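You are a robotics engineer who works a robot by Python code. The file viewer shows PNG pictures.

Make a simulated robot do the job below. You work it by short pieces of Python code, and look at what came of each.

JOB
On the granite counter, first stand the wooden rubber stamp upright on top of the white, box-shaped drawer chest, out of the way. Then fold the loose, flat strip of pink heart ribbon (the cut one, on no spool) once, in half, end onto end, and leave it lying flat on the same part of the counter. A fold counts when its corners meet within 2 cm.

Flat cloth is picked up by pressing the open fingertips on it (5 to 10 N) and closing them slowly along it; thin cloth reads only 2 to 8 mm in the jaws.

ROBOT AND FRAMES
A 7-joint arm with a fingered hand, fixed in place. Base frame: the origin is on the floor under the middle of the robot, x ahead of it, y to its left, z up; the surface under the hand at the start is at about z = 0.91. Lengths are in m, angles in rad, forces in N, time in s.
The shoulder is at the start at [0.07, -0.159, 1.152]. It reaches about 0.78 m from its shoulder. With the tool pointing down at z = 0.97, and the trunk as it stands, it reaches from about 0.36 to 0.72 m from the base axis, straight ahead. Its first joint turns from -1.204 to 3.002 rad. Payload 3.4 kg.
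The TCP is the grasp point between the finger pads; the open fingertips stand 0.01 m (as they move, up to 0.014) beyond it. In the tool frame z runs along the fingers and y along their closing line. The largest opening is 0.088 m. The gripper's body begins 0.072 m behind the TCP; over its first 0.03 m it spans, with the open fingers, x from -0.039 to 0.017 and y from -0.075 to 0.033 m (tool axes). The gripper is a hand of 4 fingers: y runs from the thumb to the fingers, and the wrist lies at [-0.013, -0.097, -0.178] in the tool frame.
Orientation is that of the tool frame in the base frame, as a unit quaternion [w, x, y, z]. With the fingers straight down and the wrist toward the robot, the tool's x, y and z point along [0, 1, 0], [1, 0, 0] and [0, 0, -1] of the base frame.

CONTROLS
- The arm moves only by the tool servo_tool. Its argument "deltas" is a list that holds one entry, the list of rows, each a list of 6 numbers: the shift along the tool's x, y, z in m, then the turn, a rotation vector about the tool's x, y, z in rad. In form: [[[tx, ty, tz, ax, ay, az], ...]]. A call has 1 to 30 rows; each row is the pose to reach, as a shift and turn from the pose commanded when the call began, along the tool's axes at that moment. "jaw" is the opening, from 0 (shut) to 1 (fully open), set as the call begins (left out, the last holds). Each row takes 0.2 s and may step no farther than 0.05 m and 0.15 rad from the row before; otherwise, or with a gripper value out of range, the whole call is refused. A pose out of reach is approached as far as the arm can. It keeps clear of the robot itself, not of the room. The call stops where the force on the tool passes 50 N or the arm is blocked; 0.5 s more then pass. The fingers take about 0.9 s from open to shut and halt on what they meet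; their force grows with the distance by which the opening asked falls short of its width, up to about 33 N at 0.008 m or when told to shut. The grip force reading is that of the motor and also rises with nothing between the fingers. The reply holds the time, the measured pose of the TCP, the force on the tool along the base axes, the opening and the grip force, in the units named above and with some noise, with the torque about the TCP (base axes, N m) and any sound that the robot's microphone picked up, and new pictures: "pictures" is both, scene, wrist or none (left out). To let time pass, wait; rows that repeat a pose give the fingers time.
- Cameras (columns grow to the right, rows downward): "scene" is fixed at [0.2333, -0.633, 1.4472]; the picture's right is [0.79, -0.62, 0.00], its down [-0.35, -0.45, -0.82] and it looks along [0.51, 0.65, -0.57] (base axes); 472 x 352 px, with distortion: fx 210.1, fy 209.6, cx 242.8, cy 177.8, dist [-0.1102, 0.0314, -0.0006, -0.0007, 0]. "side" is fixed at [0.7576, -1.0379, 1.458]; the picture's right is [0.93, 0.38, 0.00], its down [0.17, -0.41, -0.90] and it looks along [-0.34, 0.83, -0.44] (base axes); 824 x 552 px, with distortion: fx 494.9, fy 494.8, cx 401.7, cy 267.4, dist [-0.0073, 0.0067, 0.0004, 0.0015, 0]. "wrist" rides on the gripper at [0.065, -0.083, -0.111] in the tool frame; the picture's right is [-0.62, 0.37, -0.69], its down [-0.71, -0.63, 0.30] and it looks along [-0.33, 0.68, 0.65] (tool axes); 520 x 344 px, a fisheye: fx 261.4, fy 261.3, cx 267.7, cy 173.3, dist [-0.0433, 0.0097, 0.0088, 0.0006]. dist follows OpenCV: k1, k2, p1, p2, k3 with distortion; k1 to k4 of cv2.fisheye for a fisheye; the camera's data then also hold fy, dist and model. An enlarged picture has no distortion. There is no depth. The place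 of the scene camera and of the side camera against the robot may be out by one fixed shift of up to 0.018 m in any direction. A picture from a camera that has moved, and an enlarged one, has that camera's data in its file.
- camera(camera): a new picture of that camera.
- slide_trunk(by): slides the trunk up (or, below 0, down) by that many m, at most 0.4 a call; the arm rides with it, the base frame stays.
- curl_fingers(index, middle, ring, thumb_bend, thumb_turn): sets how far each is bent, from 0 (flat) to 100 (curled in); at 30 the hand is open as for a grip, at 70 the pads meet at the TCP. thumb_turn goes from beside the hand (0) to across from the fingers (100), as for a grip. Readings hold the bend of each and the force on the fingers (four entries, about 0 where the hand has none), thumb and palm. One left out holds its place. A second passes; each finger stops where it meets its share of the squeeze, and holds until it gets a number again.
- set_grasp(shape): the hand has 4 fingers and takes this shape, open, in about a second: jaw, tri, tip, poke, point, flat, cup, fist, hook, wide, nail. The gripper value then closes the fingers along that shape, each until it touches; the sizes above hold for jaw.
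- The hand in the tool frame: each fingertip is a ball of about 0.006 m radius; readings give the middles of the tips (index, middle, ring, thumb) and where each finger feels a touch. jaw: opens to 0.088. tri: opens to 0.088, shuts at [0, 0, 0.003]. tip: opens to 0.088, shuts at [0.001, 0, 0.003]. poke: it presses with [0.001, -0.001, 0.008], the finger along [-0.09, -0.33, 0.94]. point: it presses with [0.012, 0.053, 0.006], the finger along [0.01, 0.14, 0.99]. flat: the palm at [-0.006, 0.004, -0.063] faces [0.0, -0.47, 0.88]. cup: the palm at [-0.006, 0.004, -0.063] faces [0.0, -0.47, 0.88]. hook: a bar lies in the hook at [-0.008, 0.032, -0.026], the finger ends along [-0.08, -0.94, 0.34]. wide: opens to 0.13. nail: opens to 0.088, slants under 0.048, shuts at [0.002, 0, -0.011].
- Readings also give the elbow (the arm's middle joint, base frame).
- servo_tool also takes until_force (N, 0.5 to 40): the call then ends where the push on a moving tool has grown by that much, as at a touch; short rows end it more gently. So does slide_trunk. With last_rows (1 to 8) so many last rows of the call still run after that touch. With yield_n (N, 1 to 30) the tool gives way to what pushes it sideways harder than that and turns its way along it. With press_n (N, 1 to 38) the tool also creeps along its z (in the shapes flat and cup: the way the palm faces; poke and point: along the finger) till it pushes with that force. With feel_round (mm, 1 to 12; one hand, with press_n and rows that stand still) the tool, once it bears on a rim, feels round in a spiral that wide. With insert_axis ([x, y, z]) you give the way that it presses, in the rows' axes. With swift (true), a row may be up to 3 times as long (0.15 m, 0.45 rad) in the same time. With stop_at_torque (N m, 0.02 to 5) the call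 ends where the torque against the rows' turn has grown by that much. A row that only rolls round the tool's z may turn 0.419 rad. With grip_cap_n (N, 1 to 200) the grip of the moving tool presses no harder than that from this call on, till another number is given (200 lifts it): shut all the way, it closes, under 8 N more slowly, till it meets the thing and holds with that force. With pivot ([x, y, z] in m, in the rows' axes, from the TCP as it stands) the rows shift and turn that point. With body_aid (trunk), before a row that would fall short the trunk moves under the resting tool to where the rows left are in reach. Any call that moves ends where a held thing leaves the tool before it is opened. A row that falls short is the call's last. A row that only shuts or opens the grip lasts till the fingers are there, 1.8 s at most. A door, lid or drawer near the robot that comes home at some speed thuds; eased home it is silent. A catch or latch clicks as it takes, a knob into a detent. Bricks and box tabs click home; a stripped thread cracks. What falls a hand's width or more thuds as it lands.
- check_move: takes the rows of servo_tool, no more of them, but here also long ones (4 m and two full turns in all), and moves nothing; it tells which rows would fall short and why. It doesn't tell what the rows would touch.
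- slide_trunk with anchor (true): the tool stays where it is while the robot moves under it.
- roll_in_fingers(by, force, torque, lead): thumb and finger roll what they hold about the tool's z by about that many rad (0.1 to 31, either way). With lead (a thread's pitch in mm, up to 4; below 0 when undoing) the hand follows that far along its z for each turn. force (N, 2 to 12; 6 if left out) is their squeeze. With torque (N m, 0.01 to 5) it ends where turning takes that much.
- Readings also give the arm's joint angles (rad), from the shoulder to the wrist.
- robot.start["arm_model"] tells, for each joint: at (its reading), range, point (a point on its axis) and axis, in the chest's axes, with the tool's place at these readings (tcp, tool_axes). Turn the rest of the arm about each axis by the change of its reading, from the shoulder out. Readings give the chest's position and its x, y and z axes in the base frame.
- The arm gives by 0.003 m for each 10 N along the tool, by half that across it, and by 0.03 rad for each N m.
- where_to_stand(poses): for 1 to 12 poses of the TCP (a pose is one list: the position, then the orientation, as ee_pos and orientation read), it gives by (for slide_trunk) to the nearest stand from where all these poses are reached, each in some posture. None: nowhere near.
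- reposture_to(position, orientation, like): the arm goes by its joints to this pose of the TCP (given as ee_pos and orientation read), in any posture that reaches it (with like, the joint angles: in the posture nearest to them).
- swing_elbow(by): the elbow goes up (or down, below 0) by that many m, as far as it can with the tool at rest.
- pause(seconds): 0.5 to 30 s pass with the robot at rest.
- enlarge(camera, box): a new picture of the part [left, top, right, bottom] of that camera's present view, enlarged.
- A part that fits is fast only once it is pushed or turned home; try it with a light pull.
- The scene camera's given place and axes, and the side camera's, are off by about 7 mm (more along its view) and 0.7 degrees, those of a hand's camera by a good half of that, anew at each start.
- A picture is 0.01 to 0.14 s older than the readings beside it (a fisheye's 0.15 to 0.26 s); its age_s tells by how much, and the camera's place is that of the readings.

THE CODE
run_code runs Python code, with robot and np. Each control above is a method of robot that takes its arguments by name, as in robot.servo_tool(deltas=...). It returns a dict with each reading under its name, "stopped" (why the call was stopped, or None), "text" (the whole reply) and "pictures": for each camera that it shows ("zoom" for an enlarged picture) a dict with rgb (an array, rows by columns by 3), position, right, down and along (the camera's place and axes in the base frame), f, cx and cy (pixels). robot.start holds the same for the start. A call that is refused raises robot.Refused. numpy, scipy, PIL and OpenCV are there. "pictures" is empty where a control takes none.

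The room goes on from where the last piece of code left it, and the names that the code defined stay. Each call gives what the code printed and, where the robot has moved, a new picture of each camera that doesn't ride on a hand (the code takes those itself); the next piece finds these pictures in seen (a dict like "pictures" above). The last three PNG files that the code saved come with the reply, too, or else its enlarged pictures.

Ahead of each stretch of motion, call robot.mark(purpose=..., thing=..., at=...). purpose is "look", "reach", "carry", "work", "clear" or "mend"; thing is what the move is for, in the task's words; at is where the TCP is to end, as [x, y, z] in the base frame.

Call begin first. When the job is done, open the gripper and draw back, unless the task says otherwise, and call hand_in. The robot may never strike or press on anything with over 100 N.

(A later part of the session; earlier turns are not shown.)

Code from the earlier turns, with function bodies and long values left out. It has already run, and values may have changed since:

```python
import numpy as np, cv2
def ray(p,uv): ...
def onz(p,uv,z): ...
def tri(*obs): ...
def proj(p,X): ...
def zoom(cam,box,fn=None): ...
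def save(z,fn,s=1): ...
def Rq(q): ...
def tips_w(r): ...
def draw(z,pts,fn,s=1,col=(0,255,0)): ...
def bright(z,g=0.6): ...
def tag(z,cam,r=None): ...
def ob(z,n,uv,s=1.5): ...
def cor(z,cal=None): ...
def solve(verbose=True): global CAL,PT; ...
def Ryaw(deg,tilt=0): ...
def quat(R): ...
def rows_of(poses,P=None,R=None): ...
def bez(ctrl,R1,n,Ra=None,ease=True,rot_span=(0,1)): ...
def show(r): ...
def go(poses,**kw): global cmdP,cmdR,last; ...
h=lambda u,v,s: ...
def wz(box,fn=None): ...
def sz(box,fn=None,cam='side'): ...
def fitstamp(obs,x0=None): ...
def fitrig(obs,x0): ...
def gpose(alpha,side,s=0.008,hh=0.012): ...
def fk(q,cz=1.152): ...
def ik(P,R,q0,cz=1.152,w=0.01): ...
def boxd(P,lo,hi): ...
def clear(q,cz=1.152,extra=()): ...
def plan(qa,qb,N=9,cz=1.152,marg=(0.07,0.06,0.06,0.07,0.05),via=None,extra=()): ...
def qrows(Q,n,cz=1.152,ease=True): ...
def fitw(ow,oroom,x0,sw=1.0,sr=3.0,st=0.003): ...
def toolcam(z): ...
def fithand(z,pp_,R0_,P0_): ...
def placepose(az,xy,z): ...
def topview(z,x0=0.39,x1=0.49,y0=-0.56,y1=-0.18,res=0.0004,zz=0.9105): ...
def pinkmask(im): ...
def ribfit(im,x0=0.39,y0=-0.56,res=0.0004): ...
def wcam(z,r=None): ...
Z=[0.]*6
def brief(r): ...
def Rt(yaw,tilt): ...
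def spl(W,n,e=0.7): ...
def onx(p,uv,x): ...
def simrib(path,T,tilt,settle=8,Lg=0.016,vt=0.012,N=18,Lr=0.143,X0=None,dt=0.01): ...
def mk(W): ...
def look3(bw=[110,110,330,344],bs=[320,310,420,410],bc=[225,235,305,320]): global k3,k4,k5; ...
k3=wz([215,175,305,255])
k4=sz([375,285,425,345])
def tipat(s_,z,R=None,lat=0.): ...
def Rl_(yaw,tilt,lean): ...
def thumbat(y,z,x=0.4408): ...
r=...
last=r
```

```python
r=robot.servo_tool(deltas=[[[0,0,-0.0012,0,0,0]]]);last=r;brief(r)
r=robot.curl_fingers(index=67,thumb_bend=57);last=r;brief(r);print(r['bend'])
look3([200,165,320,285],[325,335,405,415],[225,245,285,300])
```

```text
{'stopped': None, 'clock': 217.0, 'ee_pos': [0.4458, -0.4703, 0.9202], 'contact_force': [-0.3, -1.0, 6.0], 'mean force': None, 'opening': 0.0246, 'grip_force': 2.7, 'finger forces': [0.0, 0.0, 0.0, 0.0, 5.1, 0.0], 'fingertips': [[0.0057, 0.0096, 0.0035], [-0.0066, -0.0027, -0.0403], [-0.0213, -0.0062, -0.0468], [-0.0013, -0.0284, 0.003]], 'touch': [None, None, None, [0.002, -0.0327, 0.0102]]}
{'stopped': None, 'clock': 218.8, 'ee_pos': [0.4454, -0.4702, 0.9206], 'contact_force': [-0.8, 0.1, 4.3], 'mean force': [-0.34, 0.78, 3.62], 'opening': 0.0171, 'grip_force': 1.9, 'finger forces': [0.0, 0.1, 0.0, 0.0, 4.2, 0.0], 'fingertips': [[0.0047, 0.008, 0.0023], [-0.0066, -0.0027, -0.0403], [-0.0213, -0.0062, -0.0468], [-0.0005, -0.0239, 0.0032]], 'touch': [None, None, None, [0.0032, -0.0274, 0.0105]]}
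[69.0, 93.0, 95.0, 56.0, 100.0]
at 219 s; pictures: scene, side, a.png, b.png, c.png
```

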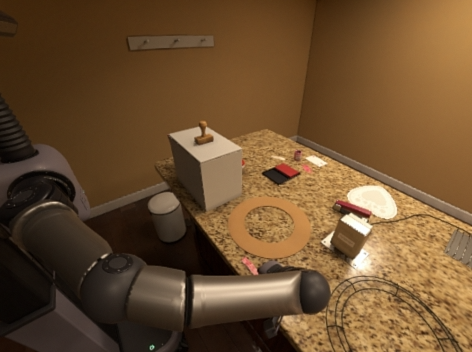

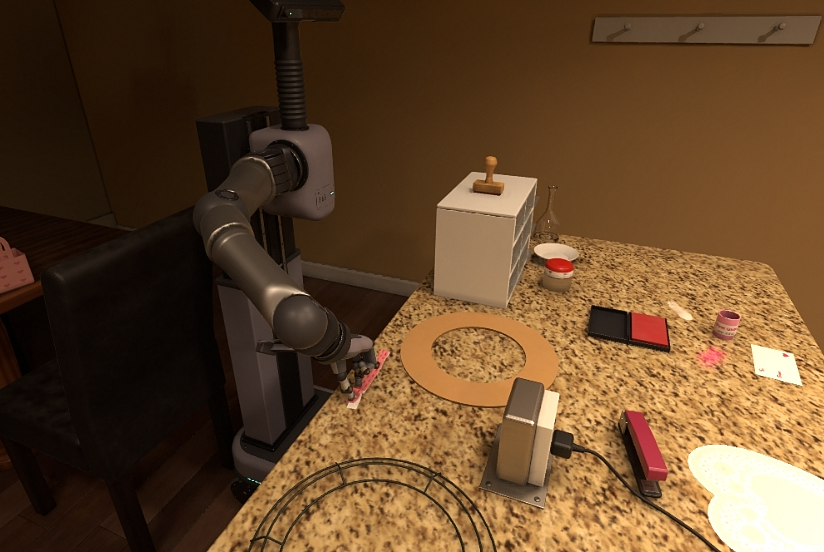

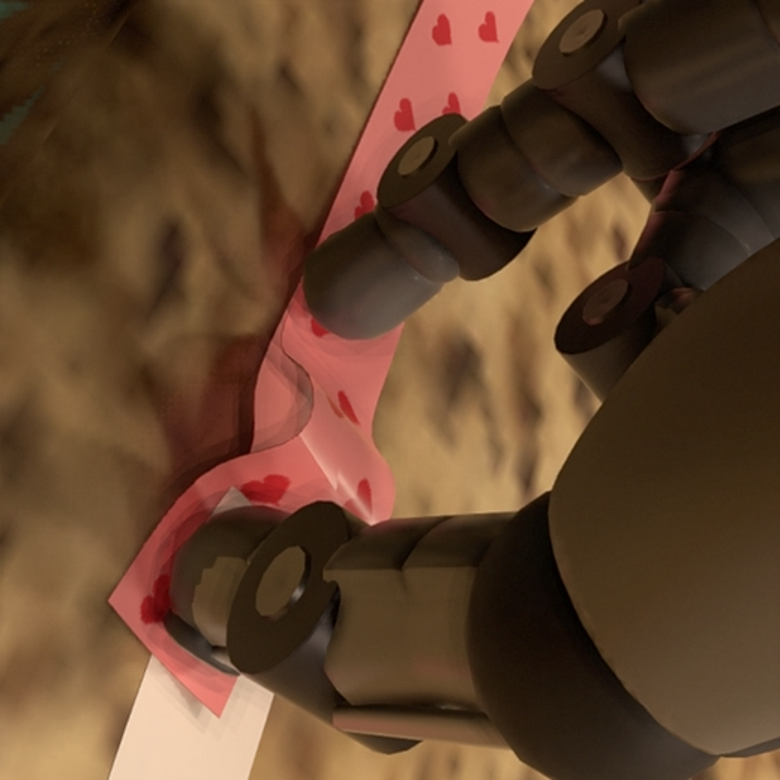

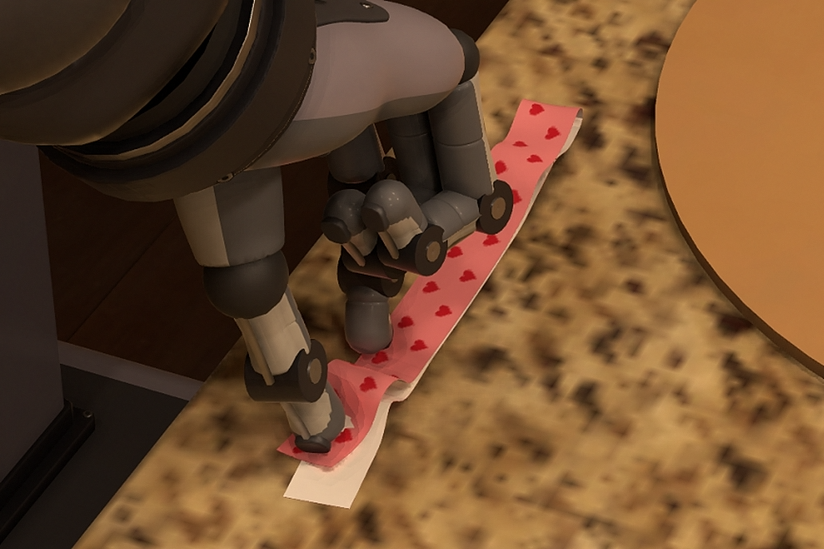

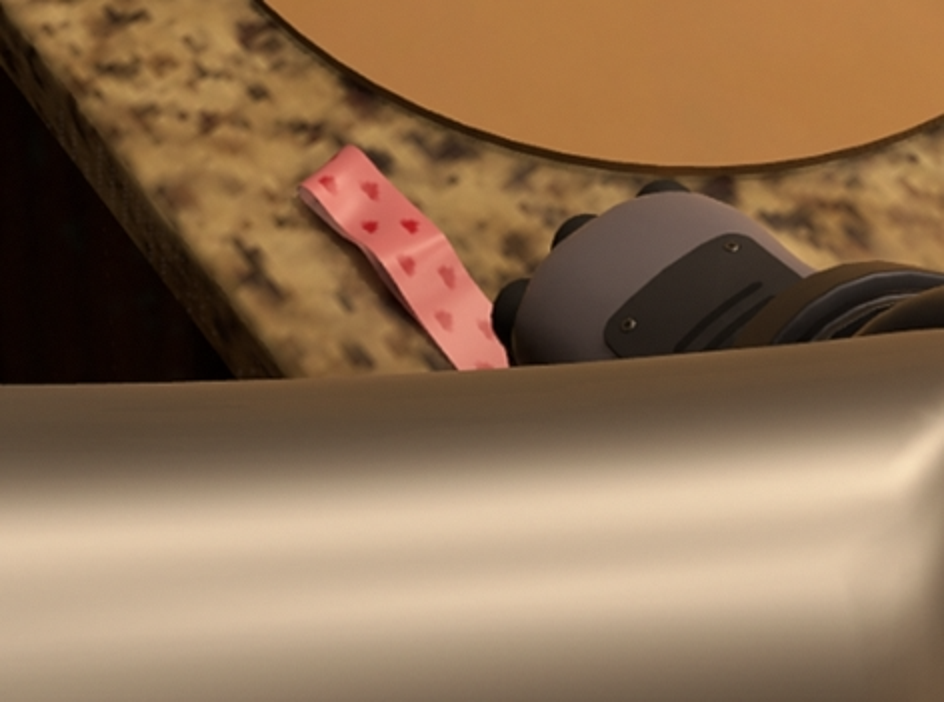

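```python
cmdP=np.array(last['ee_pos']);cmdR=Rq(last['orientation']);P0=cmdP.copy();Rk=cmdR.copy()
robot.mark(purpose='clear',thing='pink heart ribbon',at=(P0+[0,0,0.04]).tolist())
r=go([(P0+[0,0,d_],Rk) for d_ in(0.003,0.008,0.015,0.024,0.033,0.04)])
if r['stopped']: 
    r=go(bez([cmdP,P0+[0,0,0.04]],Rk,5))
r=robot.pause(seconds=1.5);last=r
look3([160,190,290,320],[330,360,390,420],[225,245,285,300])
```

```text
clock: 220.6
ee_pos: [0.4453, -0.4699, 0.9587]
orientation: [0.088, 0.036, 0.995, 0.015]
contact_force: [-0.1, 0.7, 0.2]
torque: [-0.02, 0.0, 0.03]
opening: 0.0161
grip_force: 0.1
shape: fingers
bend: [68.0, 93.0, 95.0, 55.0, 100.0]
finger forces: [0.0, 0.1, 0.0, 0.0, 0.0, 0.0]
fingertips: [[0.0045, 0.0098, 0.0034], [-0.0066, -0.0027, -0.0403], [-0.0213, -0.0062, -0.0468], [0.0019, -0.0218, 0.0014]]
joint angles: [1.874, 1.3, 1.044, 0.899, -0.67, -1.566, -2.044]
elbow: [0.1678, -0.4242, 1.1671]
joints allow a turn about the tool's z of: [4.538, -1.047]
trunk travel left (down, up): [-0.773, 0.067]
chest position: [0.001, -0.0031, 1.1499]
chest axes: [[1.0, 0.0, -0.0003], [0.0, 1.0, 0.002], [0.0003, -0.002, 1.0]]
at 222 s; pictures: scene, side, a.png, b.png, c.png
```

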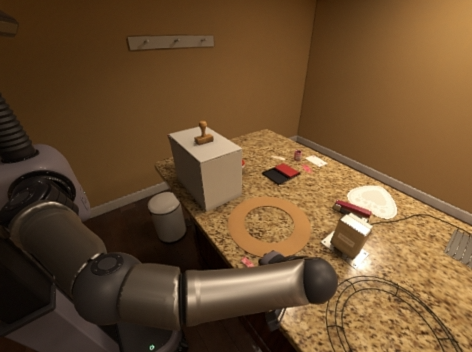

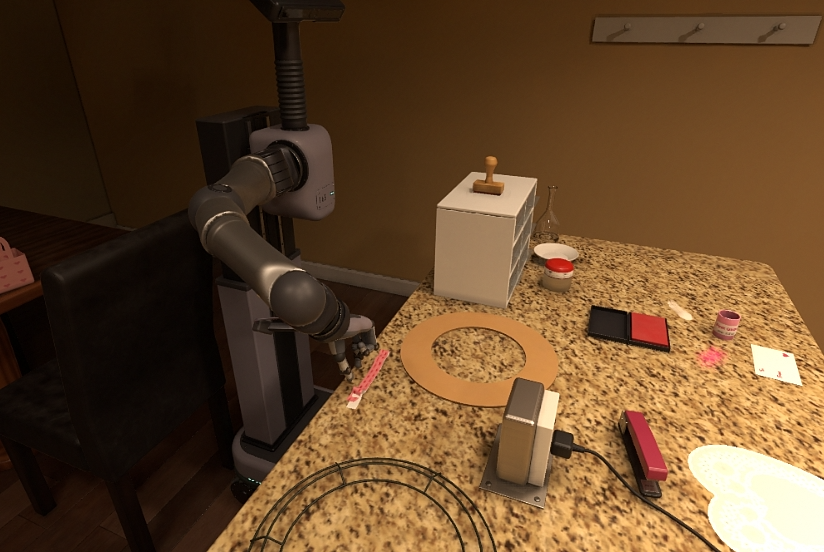

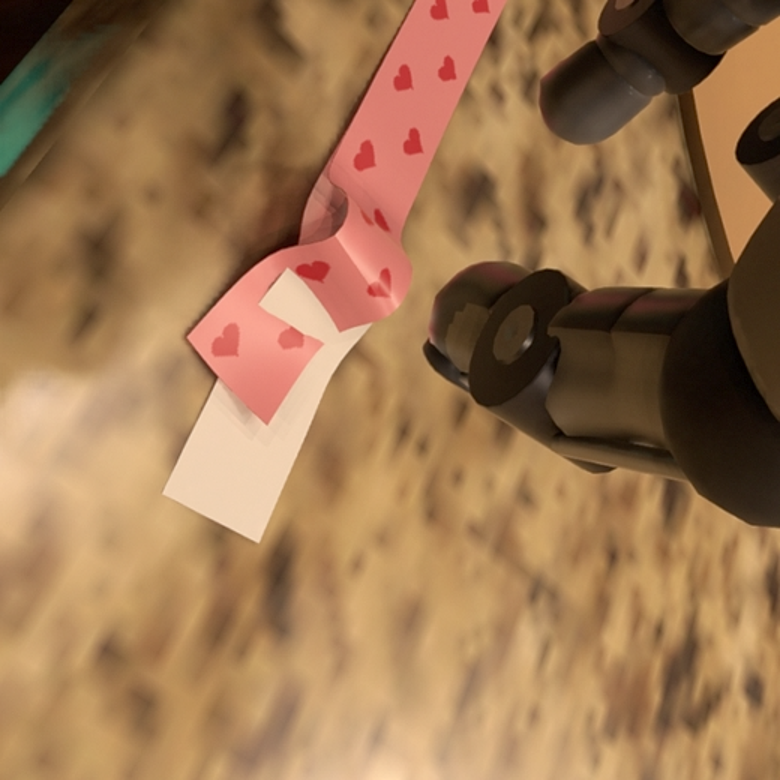

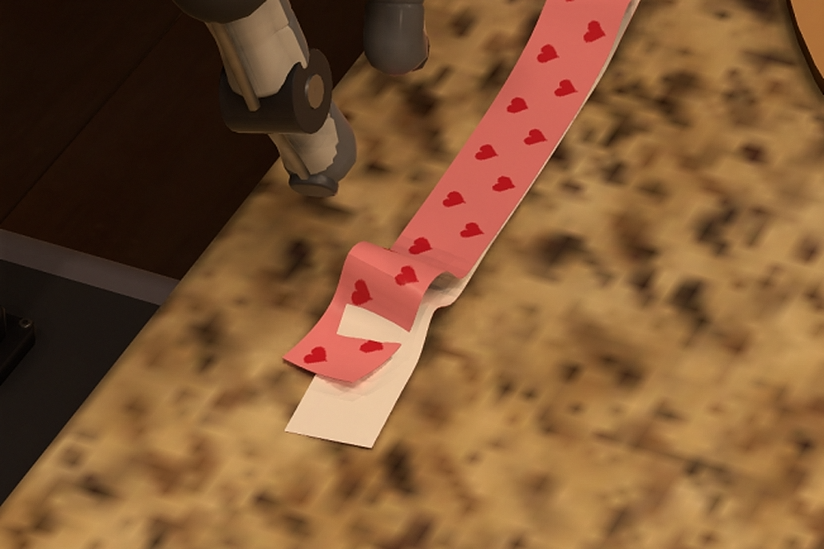

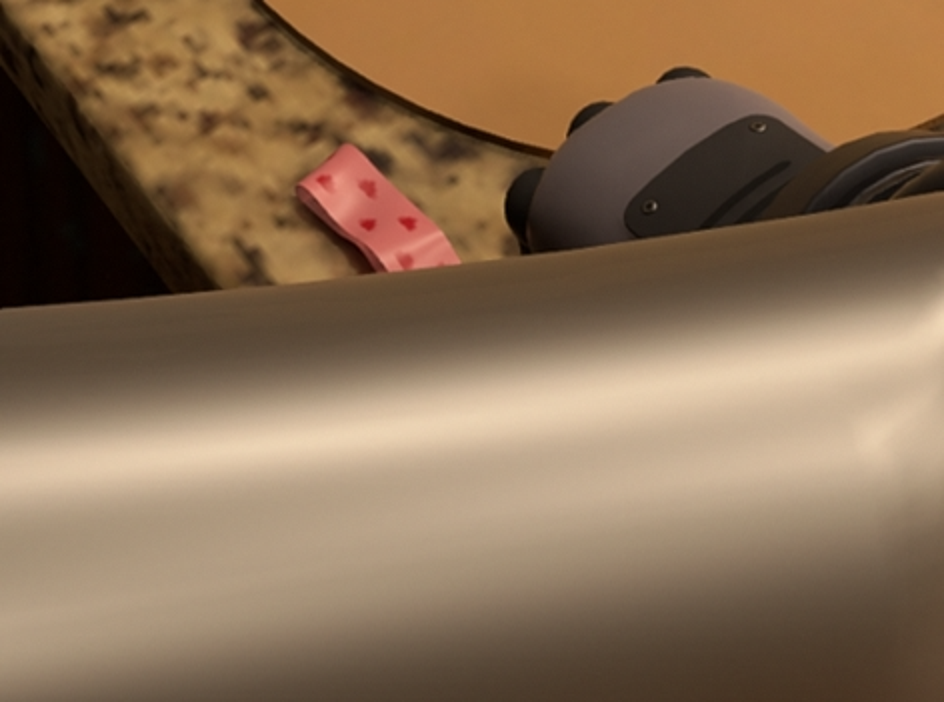

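```python
K3,K4=wcam(k3),cor(k4);M={}
for n,pw,ps_ in[('low in',(162,494),(285,431)),('low out',(259,543),(373,448)),('top in',(186,338),(282,359)),('top out',(267,425),(353,383)),('heart ridge out',(380,283),(406,276)),('heart in2',(313,271),(361,291)),('heart in1',(226,341),(315,355)),('heart in3',(364,156),(454,199)),('patch a',(289,267),(346,305)),('patch b',(260,302),(336,333))]:
    M[n],e=tri((K4,ps_),(K3,h(*pw,1.5)));print(n,M[n],e)
print('gaps',np.linalg.norm(M['low in']-M['top in']),np.linalg.norm(M['low out']-M['top out']))
m1=wz([180,215,240,275]);save(bright(m1,0.8),'a.png',2)
m2=sz([340,383,372,413]);save(m2,'b.png')
```

```text
low in [ 0.4448 -0.5134  0.911 ] [0.0004, 0.0004]
low out [ 0.4608 -0.5117  0.9112] [0.0005, 0.0005]
top in [ 0.4361 -0.4981  0.9116] [0.0003, 0.0003]
top out [ 0.4516 -0.501   0.9137] [0.0004, 0.0004]
heart ridge out [ 0.4518 -0.4803  0.9211] [0.0003, 0.0003]
heart in2 [ 0.4441 -0.4833  0.9173] [0.0006, 0.0006]
heart in1 [ 0.4411 -0.4954  0.9119] [0.0004, 0.0004]
heart in3 [ 0.4471 -0.4588  0.9147] [0.0055, 0.0055]
patch a [ 0.4418 -0.4843  0.9147] [0.0001, 0.0001]
patch b [ 0.4422 -0.4892  0.9123] [0.0002, 0.0002]
gaps 0.01761079214572698 0.014331085094995437
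at 222 s; pictures: a.png, b.png
```

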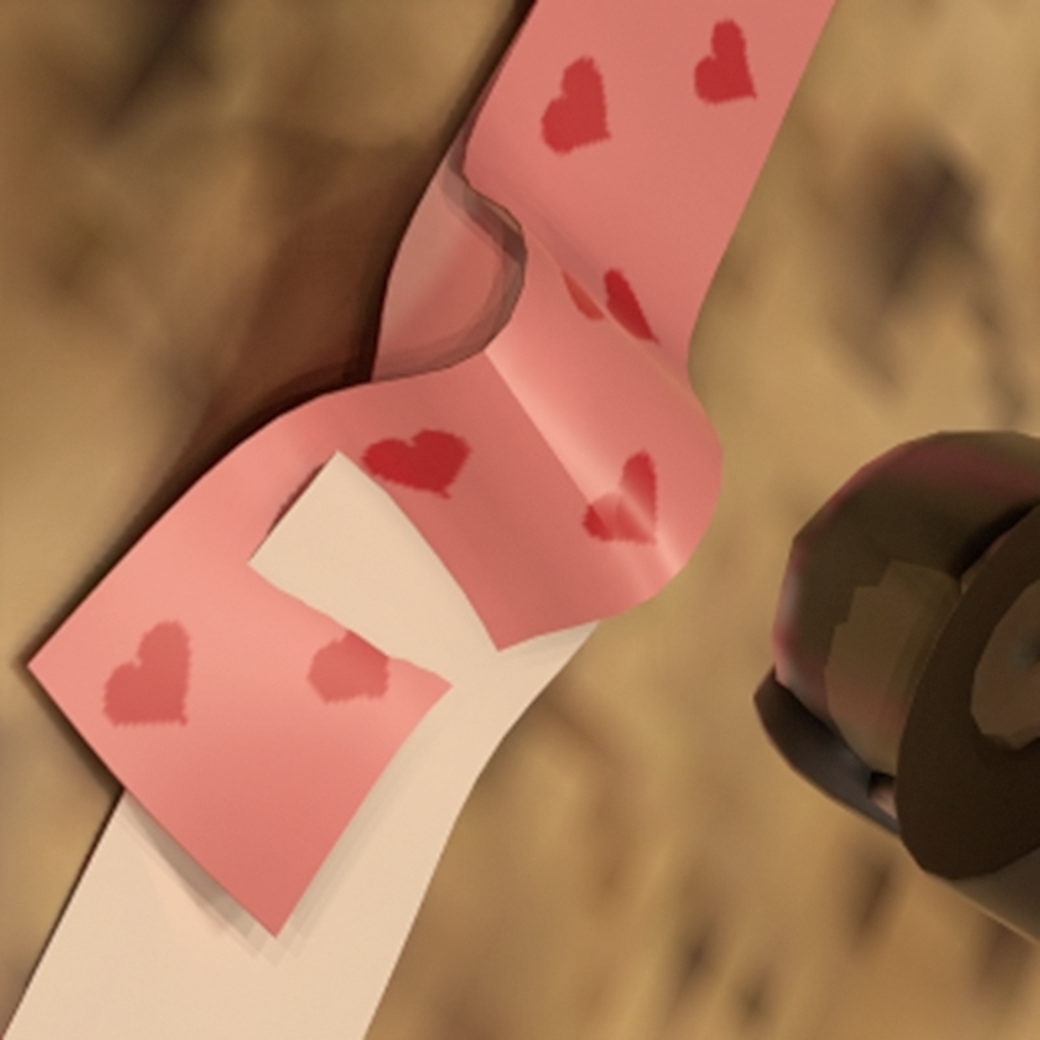

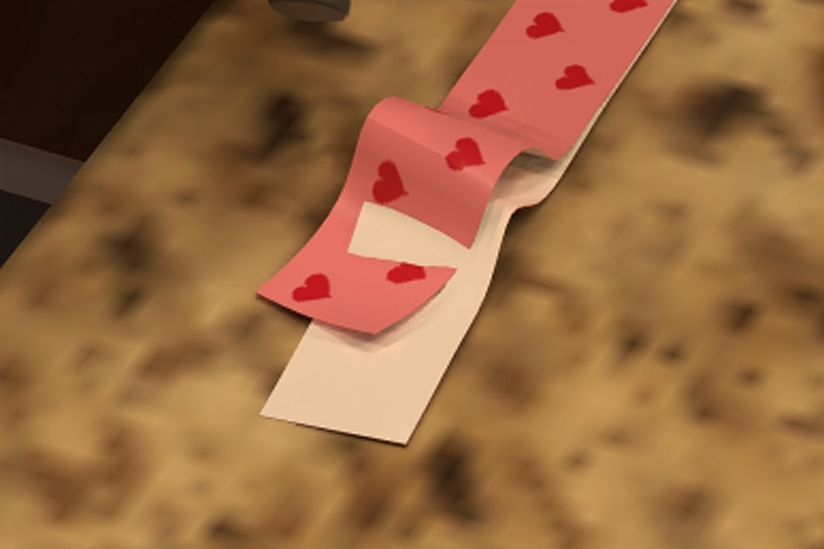

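```python
RH=Rt(88,-25);IT=np.array([-0.0002,0.037,0.003])
def ipos(x,y,z): return np.array([x,y,z])-RH@IT
robot.mark(purpose='mend',thing='pink heart ribbon',at=ipos(0.450,-0.487,0.918).tolist())
pl=bez([cmdP,(cmdP+ipos(0.448,-0.470,0.955))/2+[0,0,0.004],ipos(0.448,-0.470,0.95),ipos(0.448,-0.472,0.936)],RH,9,rot_span=(0,0.85))
chk=robot.check_move(deltas=[rows_of(pl+[(ipos(0.450,-0.495,0.918),RH)])])['text'];print(chk)
if chk.startswith('every row'):
    r=go(pl,jaw=0.7,grip_cap_n=12);print(tips_w(r)[[0,3]])
    look3([200,140,310,250],[330,360,390,420],[245,265,295,315])
```

```text
every row is in reach
fingertips at the last pose, as now bent (base frame): [[0.444, -0.521, 0.928], [0.457, -0.514, 0.972], [0.471, -0.514, 0.98], [0.446, -0.548, 0.942]]
clock: 224.5
ee_pos: [0.4465, -0.5051, 0.9525]
orientation: [-0.004, 0.016, 0.976, -0.216]
contact_force: [0.6, 0.6, -0.9]
torque: [0.01, 0.03, -0.01]
opening: 0.0625
grip_force: 0.0
shape: tip
bend: [41.0, 93.0, 95.0, 42.0, 100.0]
finger forces: [0.0, 0.0, 0.1, 0.0, 0.0, 0.1]
fingertips: [[-0.0002, 0.0364, 0.0043], [-0.0066, -0.0027, -0.0403], [-0.0213, -0.0062, -0.0468], [0.0005, -0.038, 0.0019]]
joint angles: [2.016, 1.216, 0.908, 1.021, -1.112, -1.494, -1.82]
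elbow: [0.1849, -0.4147, 1.1873]
joints allow a turn about the tool's z of: [4.363, -1.396]
trunk travel left (down, up): [-0.773, 0.067]
chest position: [0.0005, -0.0027, 1.1499]
chest axes: [[1.0, 0.0, -0.0005], [0.0, 1.0, 0.0019], [0.0005, -0.0019, 1.0]]
[[ 0.4477 -0.4739  0.9332]
 [ 0.4449 -0.5403  0.9668]]
at 224 s; pictures: scene, side, a.png, b.png, c.png
```

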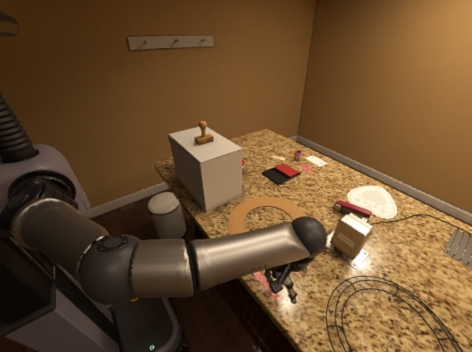

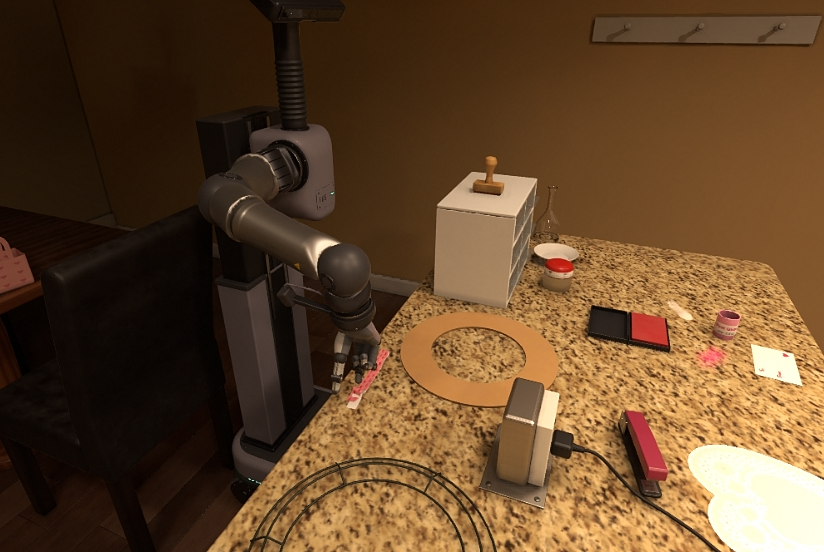

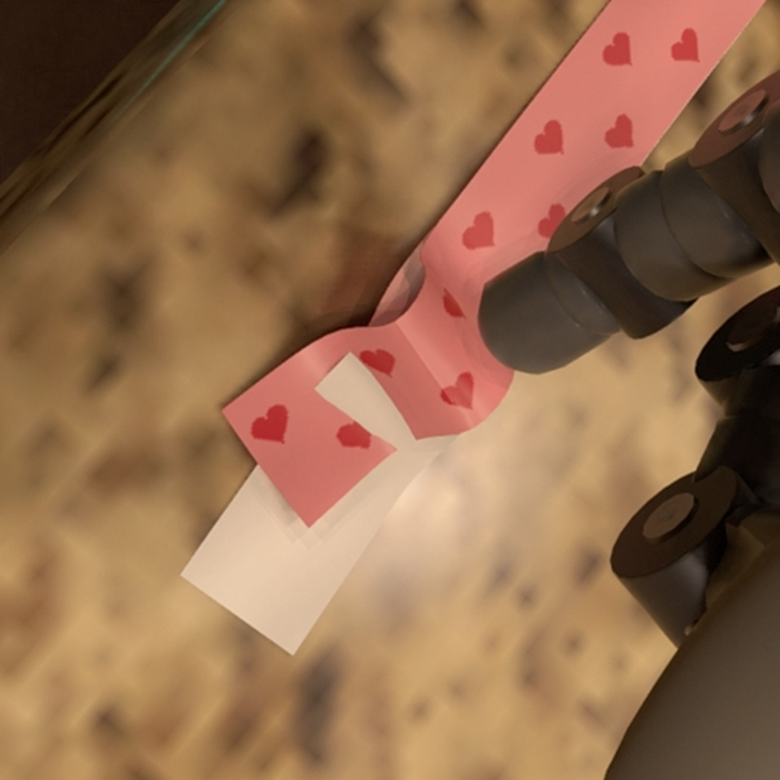

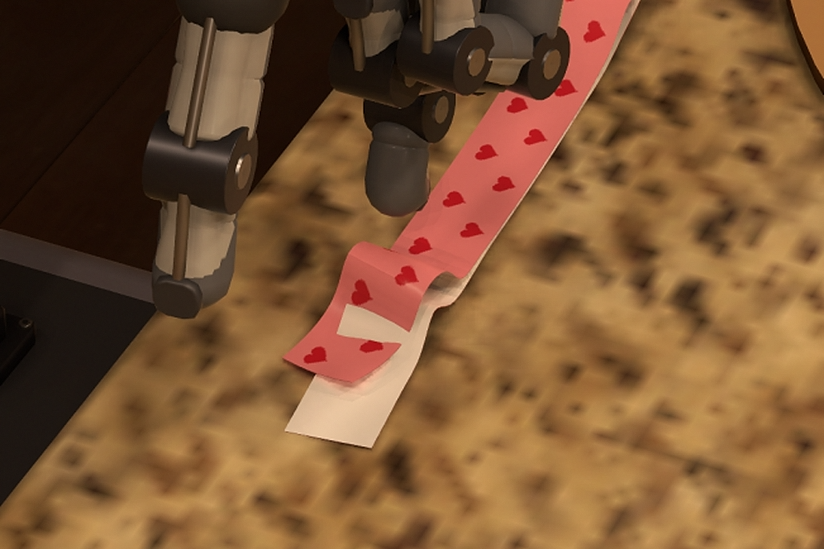

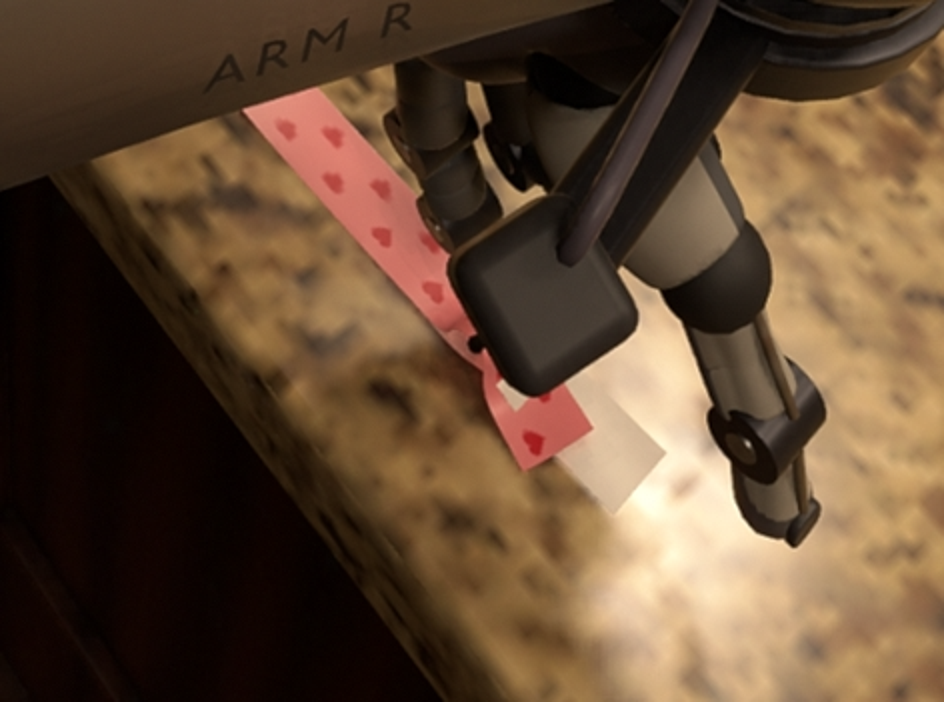

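```python
P0=cmdP.copy()
d=[(0,-0.0008,-0.004),(0.0004,-0.0035,-0.007),(0.0008,-0.007,-0.010),(0.0012,-0.0095,-0.0123),(0.0015,-0.0105,-0.014),(0.0015,-0.011,-0.0152),(0.0015,-0.011,-0.0162),(0.0015,-0.011,-0.0172),(0.0015,-0.011,-0.0182),(0.0015,-0.011,-0.0192)]
r=go([(P0+np.array(a_),RH) for a_ in d],until_force=2);print(tips_w(r)[[0,3]])
look3([200,140,310,250],[330,360,390,420],[245,265,295,315])
```

```text
clock: 226.9
ee_pos: [0.4476, -0.516, 0.9354]
orientation: [-0.004, 0.017, 0.976, -0.215]
contact_force: [-0.1, -0.7, 0.6]
torque: [0.04, 0.01, 0.02]
opening: 0.0622
grip_force: 0.0
shape: tip
bend: [42.0, 93.0, 95.0, 42.0, 100.0]
finger forces: [0.0, 0.0, 0.1, 0.0, 0.0, 0.1]
fingertips: [[-0.0002, 0.0364, 0.0043], [-0.0066, -0.0027, -0.0403], [-0.0213, -0.0062, -0.0468], [0.0005, -0.038, 0.0019]]
joint angles: [1.948, 1.185, 0.901, 0.937, -1.065, -1.463, -1.887]
elbow: [0.1956, -0.4086, 1.1817]
joints allow a turn about the tool's z of: [4.538, -1.222]
trunk travel left (down, up): [-0.773, 0.067]
chest position: [0.0004, -0.0027, 1.1499]
chest axes: [[1.0, 0.0, -0.0004], [0.0, 1.0, 0.0019], [0.0004, -0.0019, 1.0]]
stopped in row 10: the force on the tool changed by as much as was asked; the commanded pose now lies on the row's line, as far along as the tool got
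[[ 0.4489 -0.4848  0.9162]
 [ 0.4459 -0.5512  0.9496]]
at 227 s; pictures: scene, side, a.png, b.png, c.png
```

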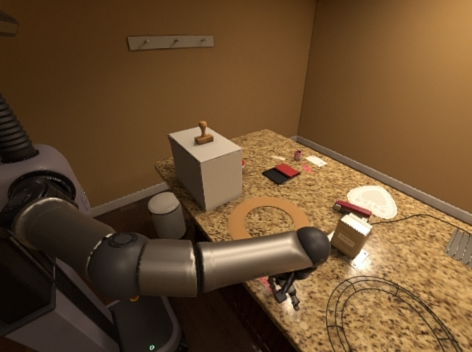

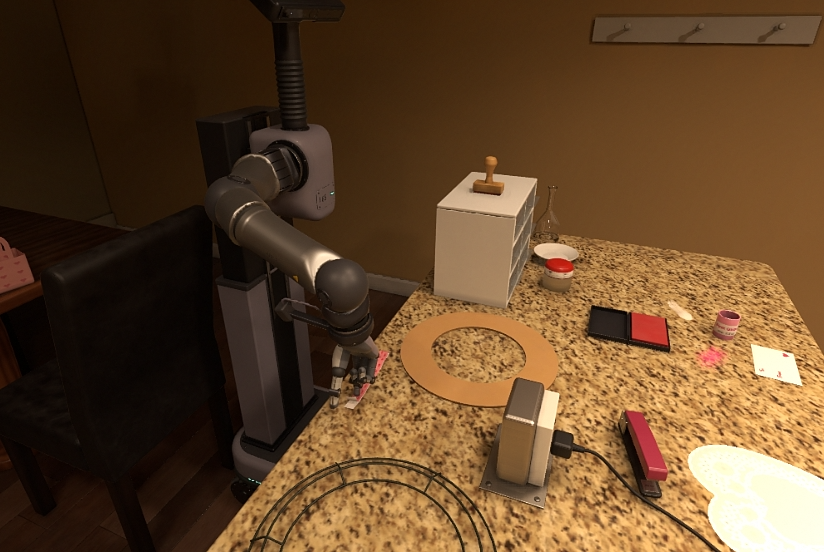

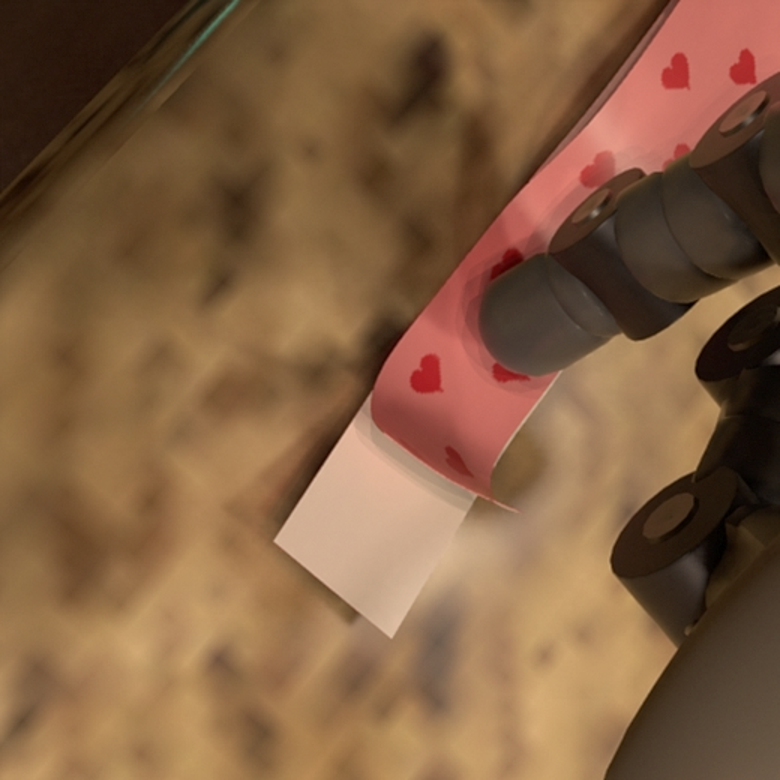

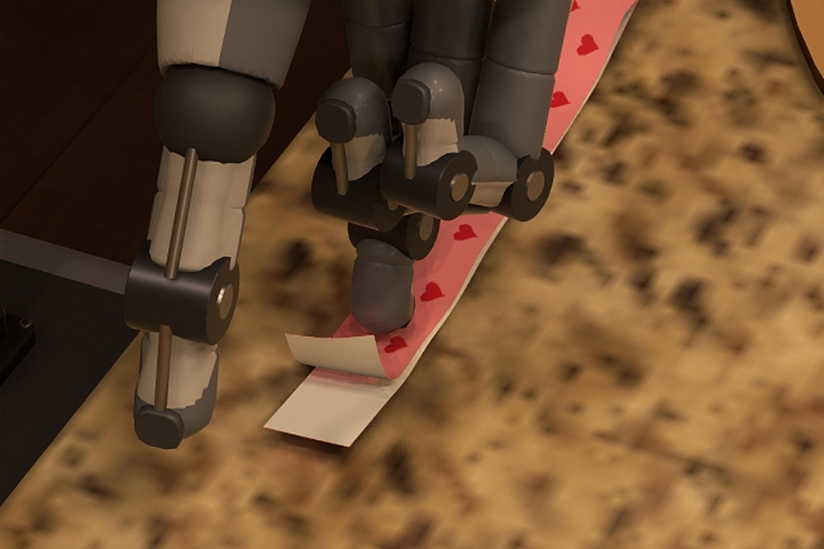

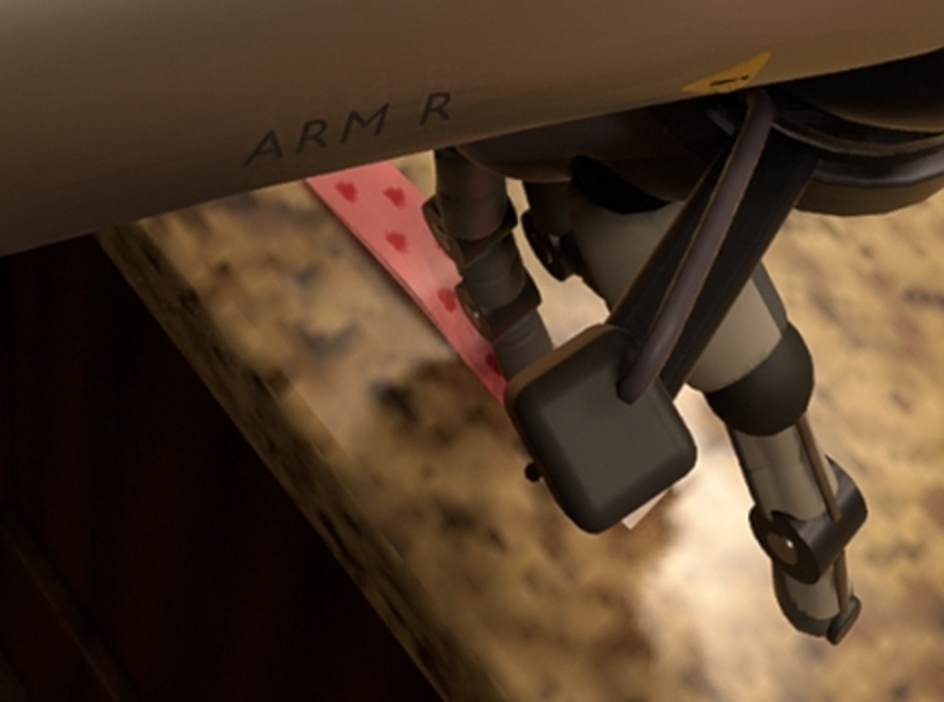

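```python
P0=cmdP.copy();Rk=cmdR.copy()
r=go([(P0+[0,0.001*i,d_],Rk) for i,d_ in enumerate((0.003,0.008,0.014,0.020,0.024))])
r=robot.pause(seconds=1.5);last=r
look3([185,160,295,270],[330,365,385,420],[245,265,295,315])
```

```text
clock: 228.6
ee_pos: [0.4471, -0.5134, 0.9606]
orientation: [-0.003, 0.015, 0.976, -0.216]
contact_force: [-0.3, -0.7, 0.2]
torque: [0.03, 0.03, 0.0]
opening: 0.0625
grip_force: 0.1
shape: tip
bend: [42.0, 93.0, 95.0, 42.0, 100.0]
finger forces: [0.0, 0.1, 0.1, 0.0, 0.0, 0.0]
fingertips: [[-0.0002, 0.0364, 0.0043], [-0.0066, -0.0027, -0.0403], [-0.0213, -0.0062, -0.0468], [0.0005, -0.038, 0.0019]]
joint angles: [2.026, 1.196, 0.895, 0.969, -1.096, -1.518, -1.852]
elbow: [0.189, -0.412, 1.1883]
joints allow a turn about the tool's z of: [4.363, -1.222]
trunk travel left (down, up): [-0.773, 0.067]
chest position: [0.0005, -0.0028, 1.1499]
chest axes: [[1.0, 0.0, -0.0005], [0.0, 1.0, 0.002], [0.0005, -0.002, 1.0]]
at 230 s; pictures: scene, side, a.png, b.png, c.png
```

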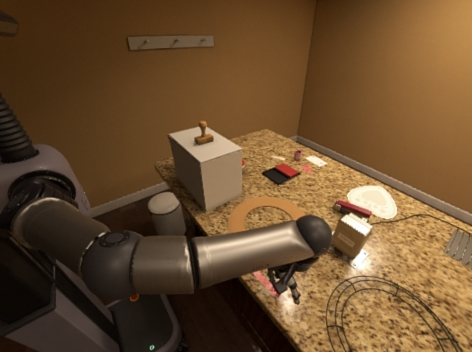

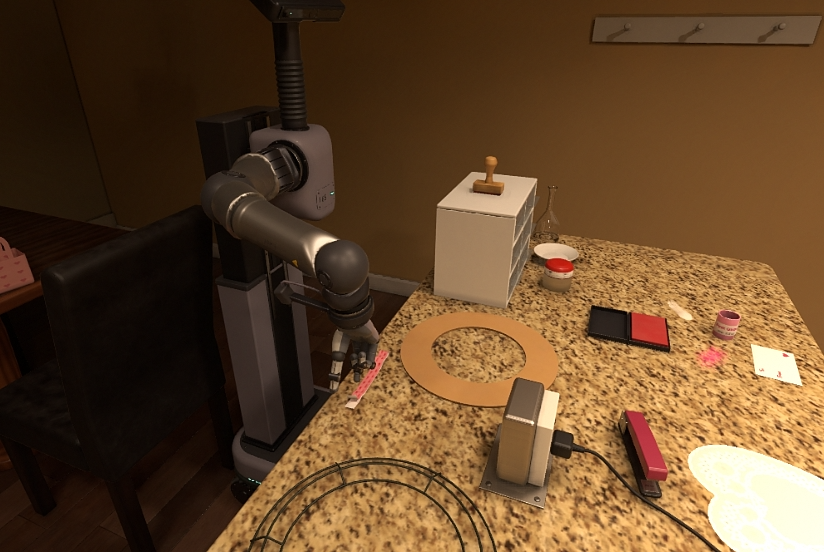

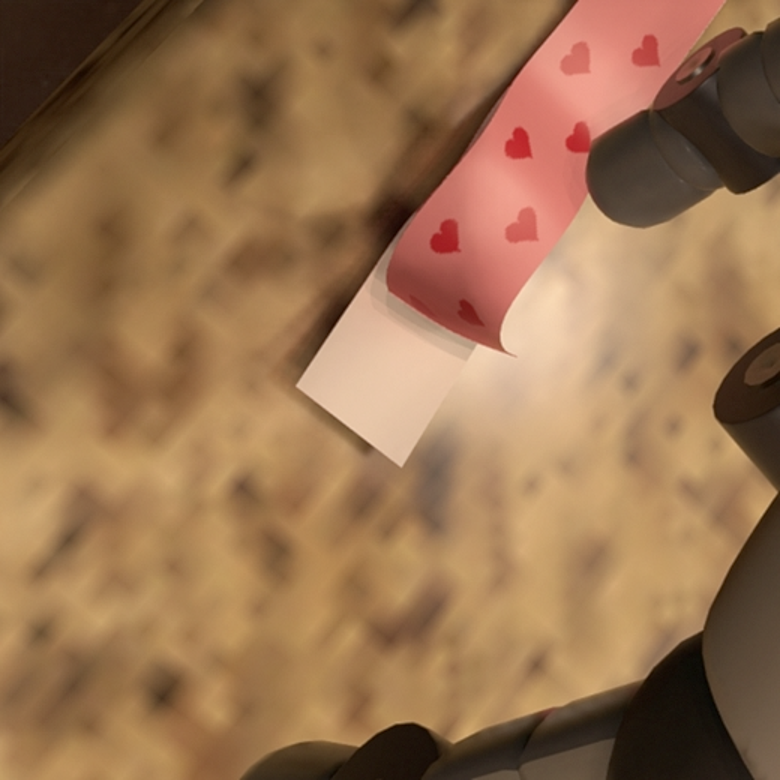

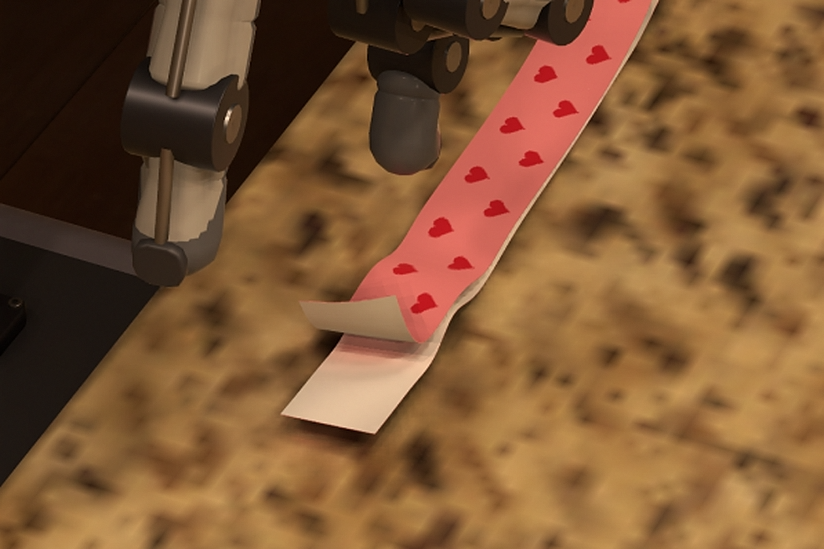

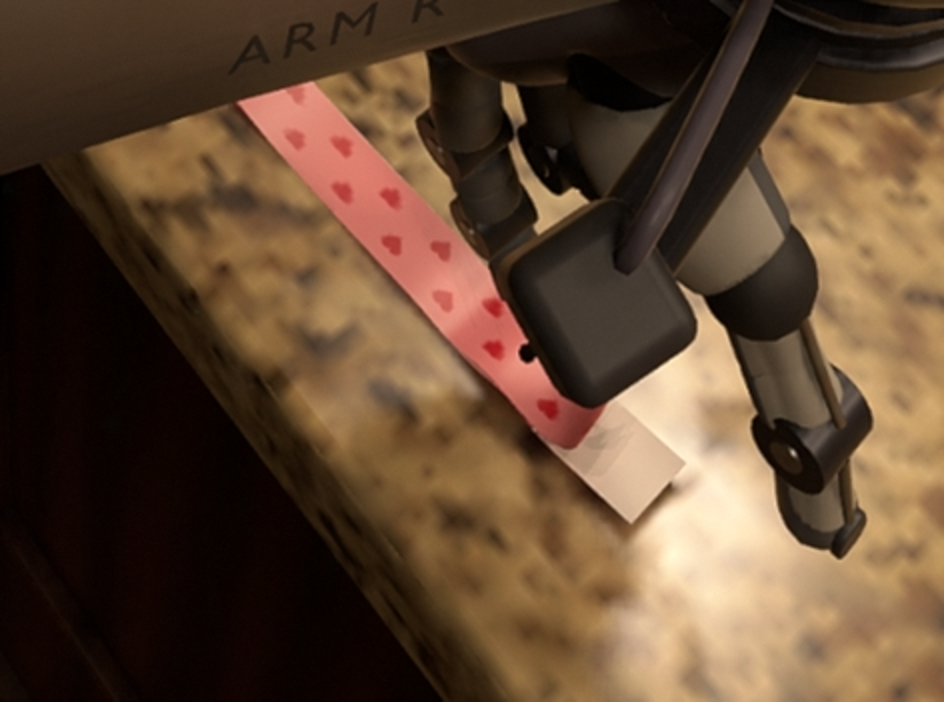

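```python
K3,K4=wcam(k3),cor(k4);M={}
for n,pw,ps_ in[('low in',(296,386),(280,414)),('low out',(402,467),(375,434)),('top in',(402,295),(300,301)),('top out',(517,357),(395,296)),('heart in2',(444,237),(404,269)),('heart out2',(522,225),(459,264)),('heart out1',(469,312),(424,304)),('heart in3',(517,144),(441,227))]:
    M[n],e=tri((K4,ps_),(K3,h(*pw,1.5)));print(n,M[n],e)
print('gaps',np.linalg.norm(M['low in']-M['top in']),np.linalg.norm(M['low out']-M['top out']))
print(tips_w(last)[0])
```

```text
low in [ 0.4445 -0.519   0.9168] [0.0006, 0.0006]
low out [ 0.4605 -0.5177  0.9171] [0.0007, 0.0007]
top in [ 0.4424 -0.5062  0.9287] [0.0002, 0.0002]
top out [ 0.4568 -0.5024  0.9309] [0.0007, 0.0007]
heart in2 [ 0.4483 -0.4926  0.9222] [0.0057, 0.0057]
heart out2 [ 0.455  -0.485   0.9197] [0.0049, 0.0049]
heart out1 [ 0.4555 -0.4977  0.9223] [0.0045, 0.0045]
heart in3 [ 0.4482 -0.4783  0.9196] [0.0052, 0.0052]
gaps 0.017602840679844866 0.0209337048799299
[ 0.4487 -0.4819  0.9414]
at 230 s; pictures: none, as the robot has not moved
```

```python
P0=cmdP.copy();t0=tips_w(last)[0]
T=[(0.4492,-0.487,0.938),(0.4497,-0.493,0.934),(0.450,-0.4975,0.9315),(0.4505,-0.5015,0.9285),(0.451,-0.5048,0.9248),(0.4512,-0.5068,0.9215),(0.4514,-0.5076,0.9192),(0.4514,-0.508,0.9178),(0.4514,-0.508,0.9166),(0.4514,-0.508,0.9156),(0.4514,-0.508,0.9146),(0.4514,-0.508,0.9136)]
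pl=[(P0+np.array(a_)-t0,Rk) for a_ in T]
chk=robot.check_move(deltas=[rows_of(pl)])['text'];print(chk)
robot.mark(purpose='mend',thing='pink heart ribbon',at=pl[-4][0].tolist())
if chk.startswith('every row'):
    r=go(pl,until_force=2);print(tips_w(r)[[0,3]])
    look3([210,130,320,240],[330,365,385,420],[245,265,295,315])
```

```text
every row is in reach
fingertips at the last pose, as now bent (base frame): [[0.452, -0.506, 0.913], [0.459, -0.524, 0.97], [0.473, -0.524, 0.977], [0.45, -0.573, 0.947]]
clock: 233.3
ee_pos: [0.4518, -0.5376, 0.9361]
orientation: [-0.004, 0.016, 0.976, -0.215]
contact_force: [0.6, -0.3, 1.3]
torque: [0.03, -0.03, 0.0]
opening: 0.0623
grip_force: 0.2
shape: tip
bend: [42.0, 93.0, 95.0, 42.0, 100.0]
finger forces: [0.0, 0.1, 0.0, 0.1, 0.0, 0.0]
fingertips: [[-0.0002, 0.0364, 0.0043], [-0.0066, -0.0027, -0.0403], [-0.0213, -0.0062, -0.0468], [0.0005, -0.038, 0.0019]]
joint angles: [1.878, 1.115, 0.897, 0.749, -0.993, -1.492, -2.005]
elbow: [0.2137, -0.3996, 1.1753]
joints allow a turn about the tool's z of: [4.887, -0.349]
trunk travel left (down, up): [-0.773, 0.067]
chest position: [0.0004, -0.0027, 1.1499]
chest axes: [[1.0, 0.0, -0.0005], [0.0, 1.0, 0.0019], [0.0005, -0.0019, 1.0]]
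stopped in row 11: the force on the tool changed by as much as was asked; the commanded pose now lies on the row's line, as far along as the tool got
[[ 0.453  -0.5064  0.9169]
 [ 0.4501 -0.5728  0.9503]]
at 233 s; pictures: scene, side, a.png, b.png, c.png
```

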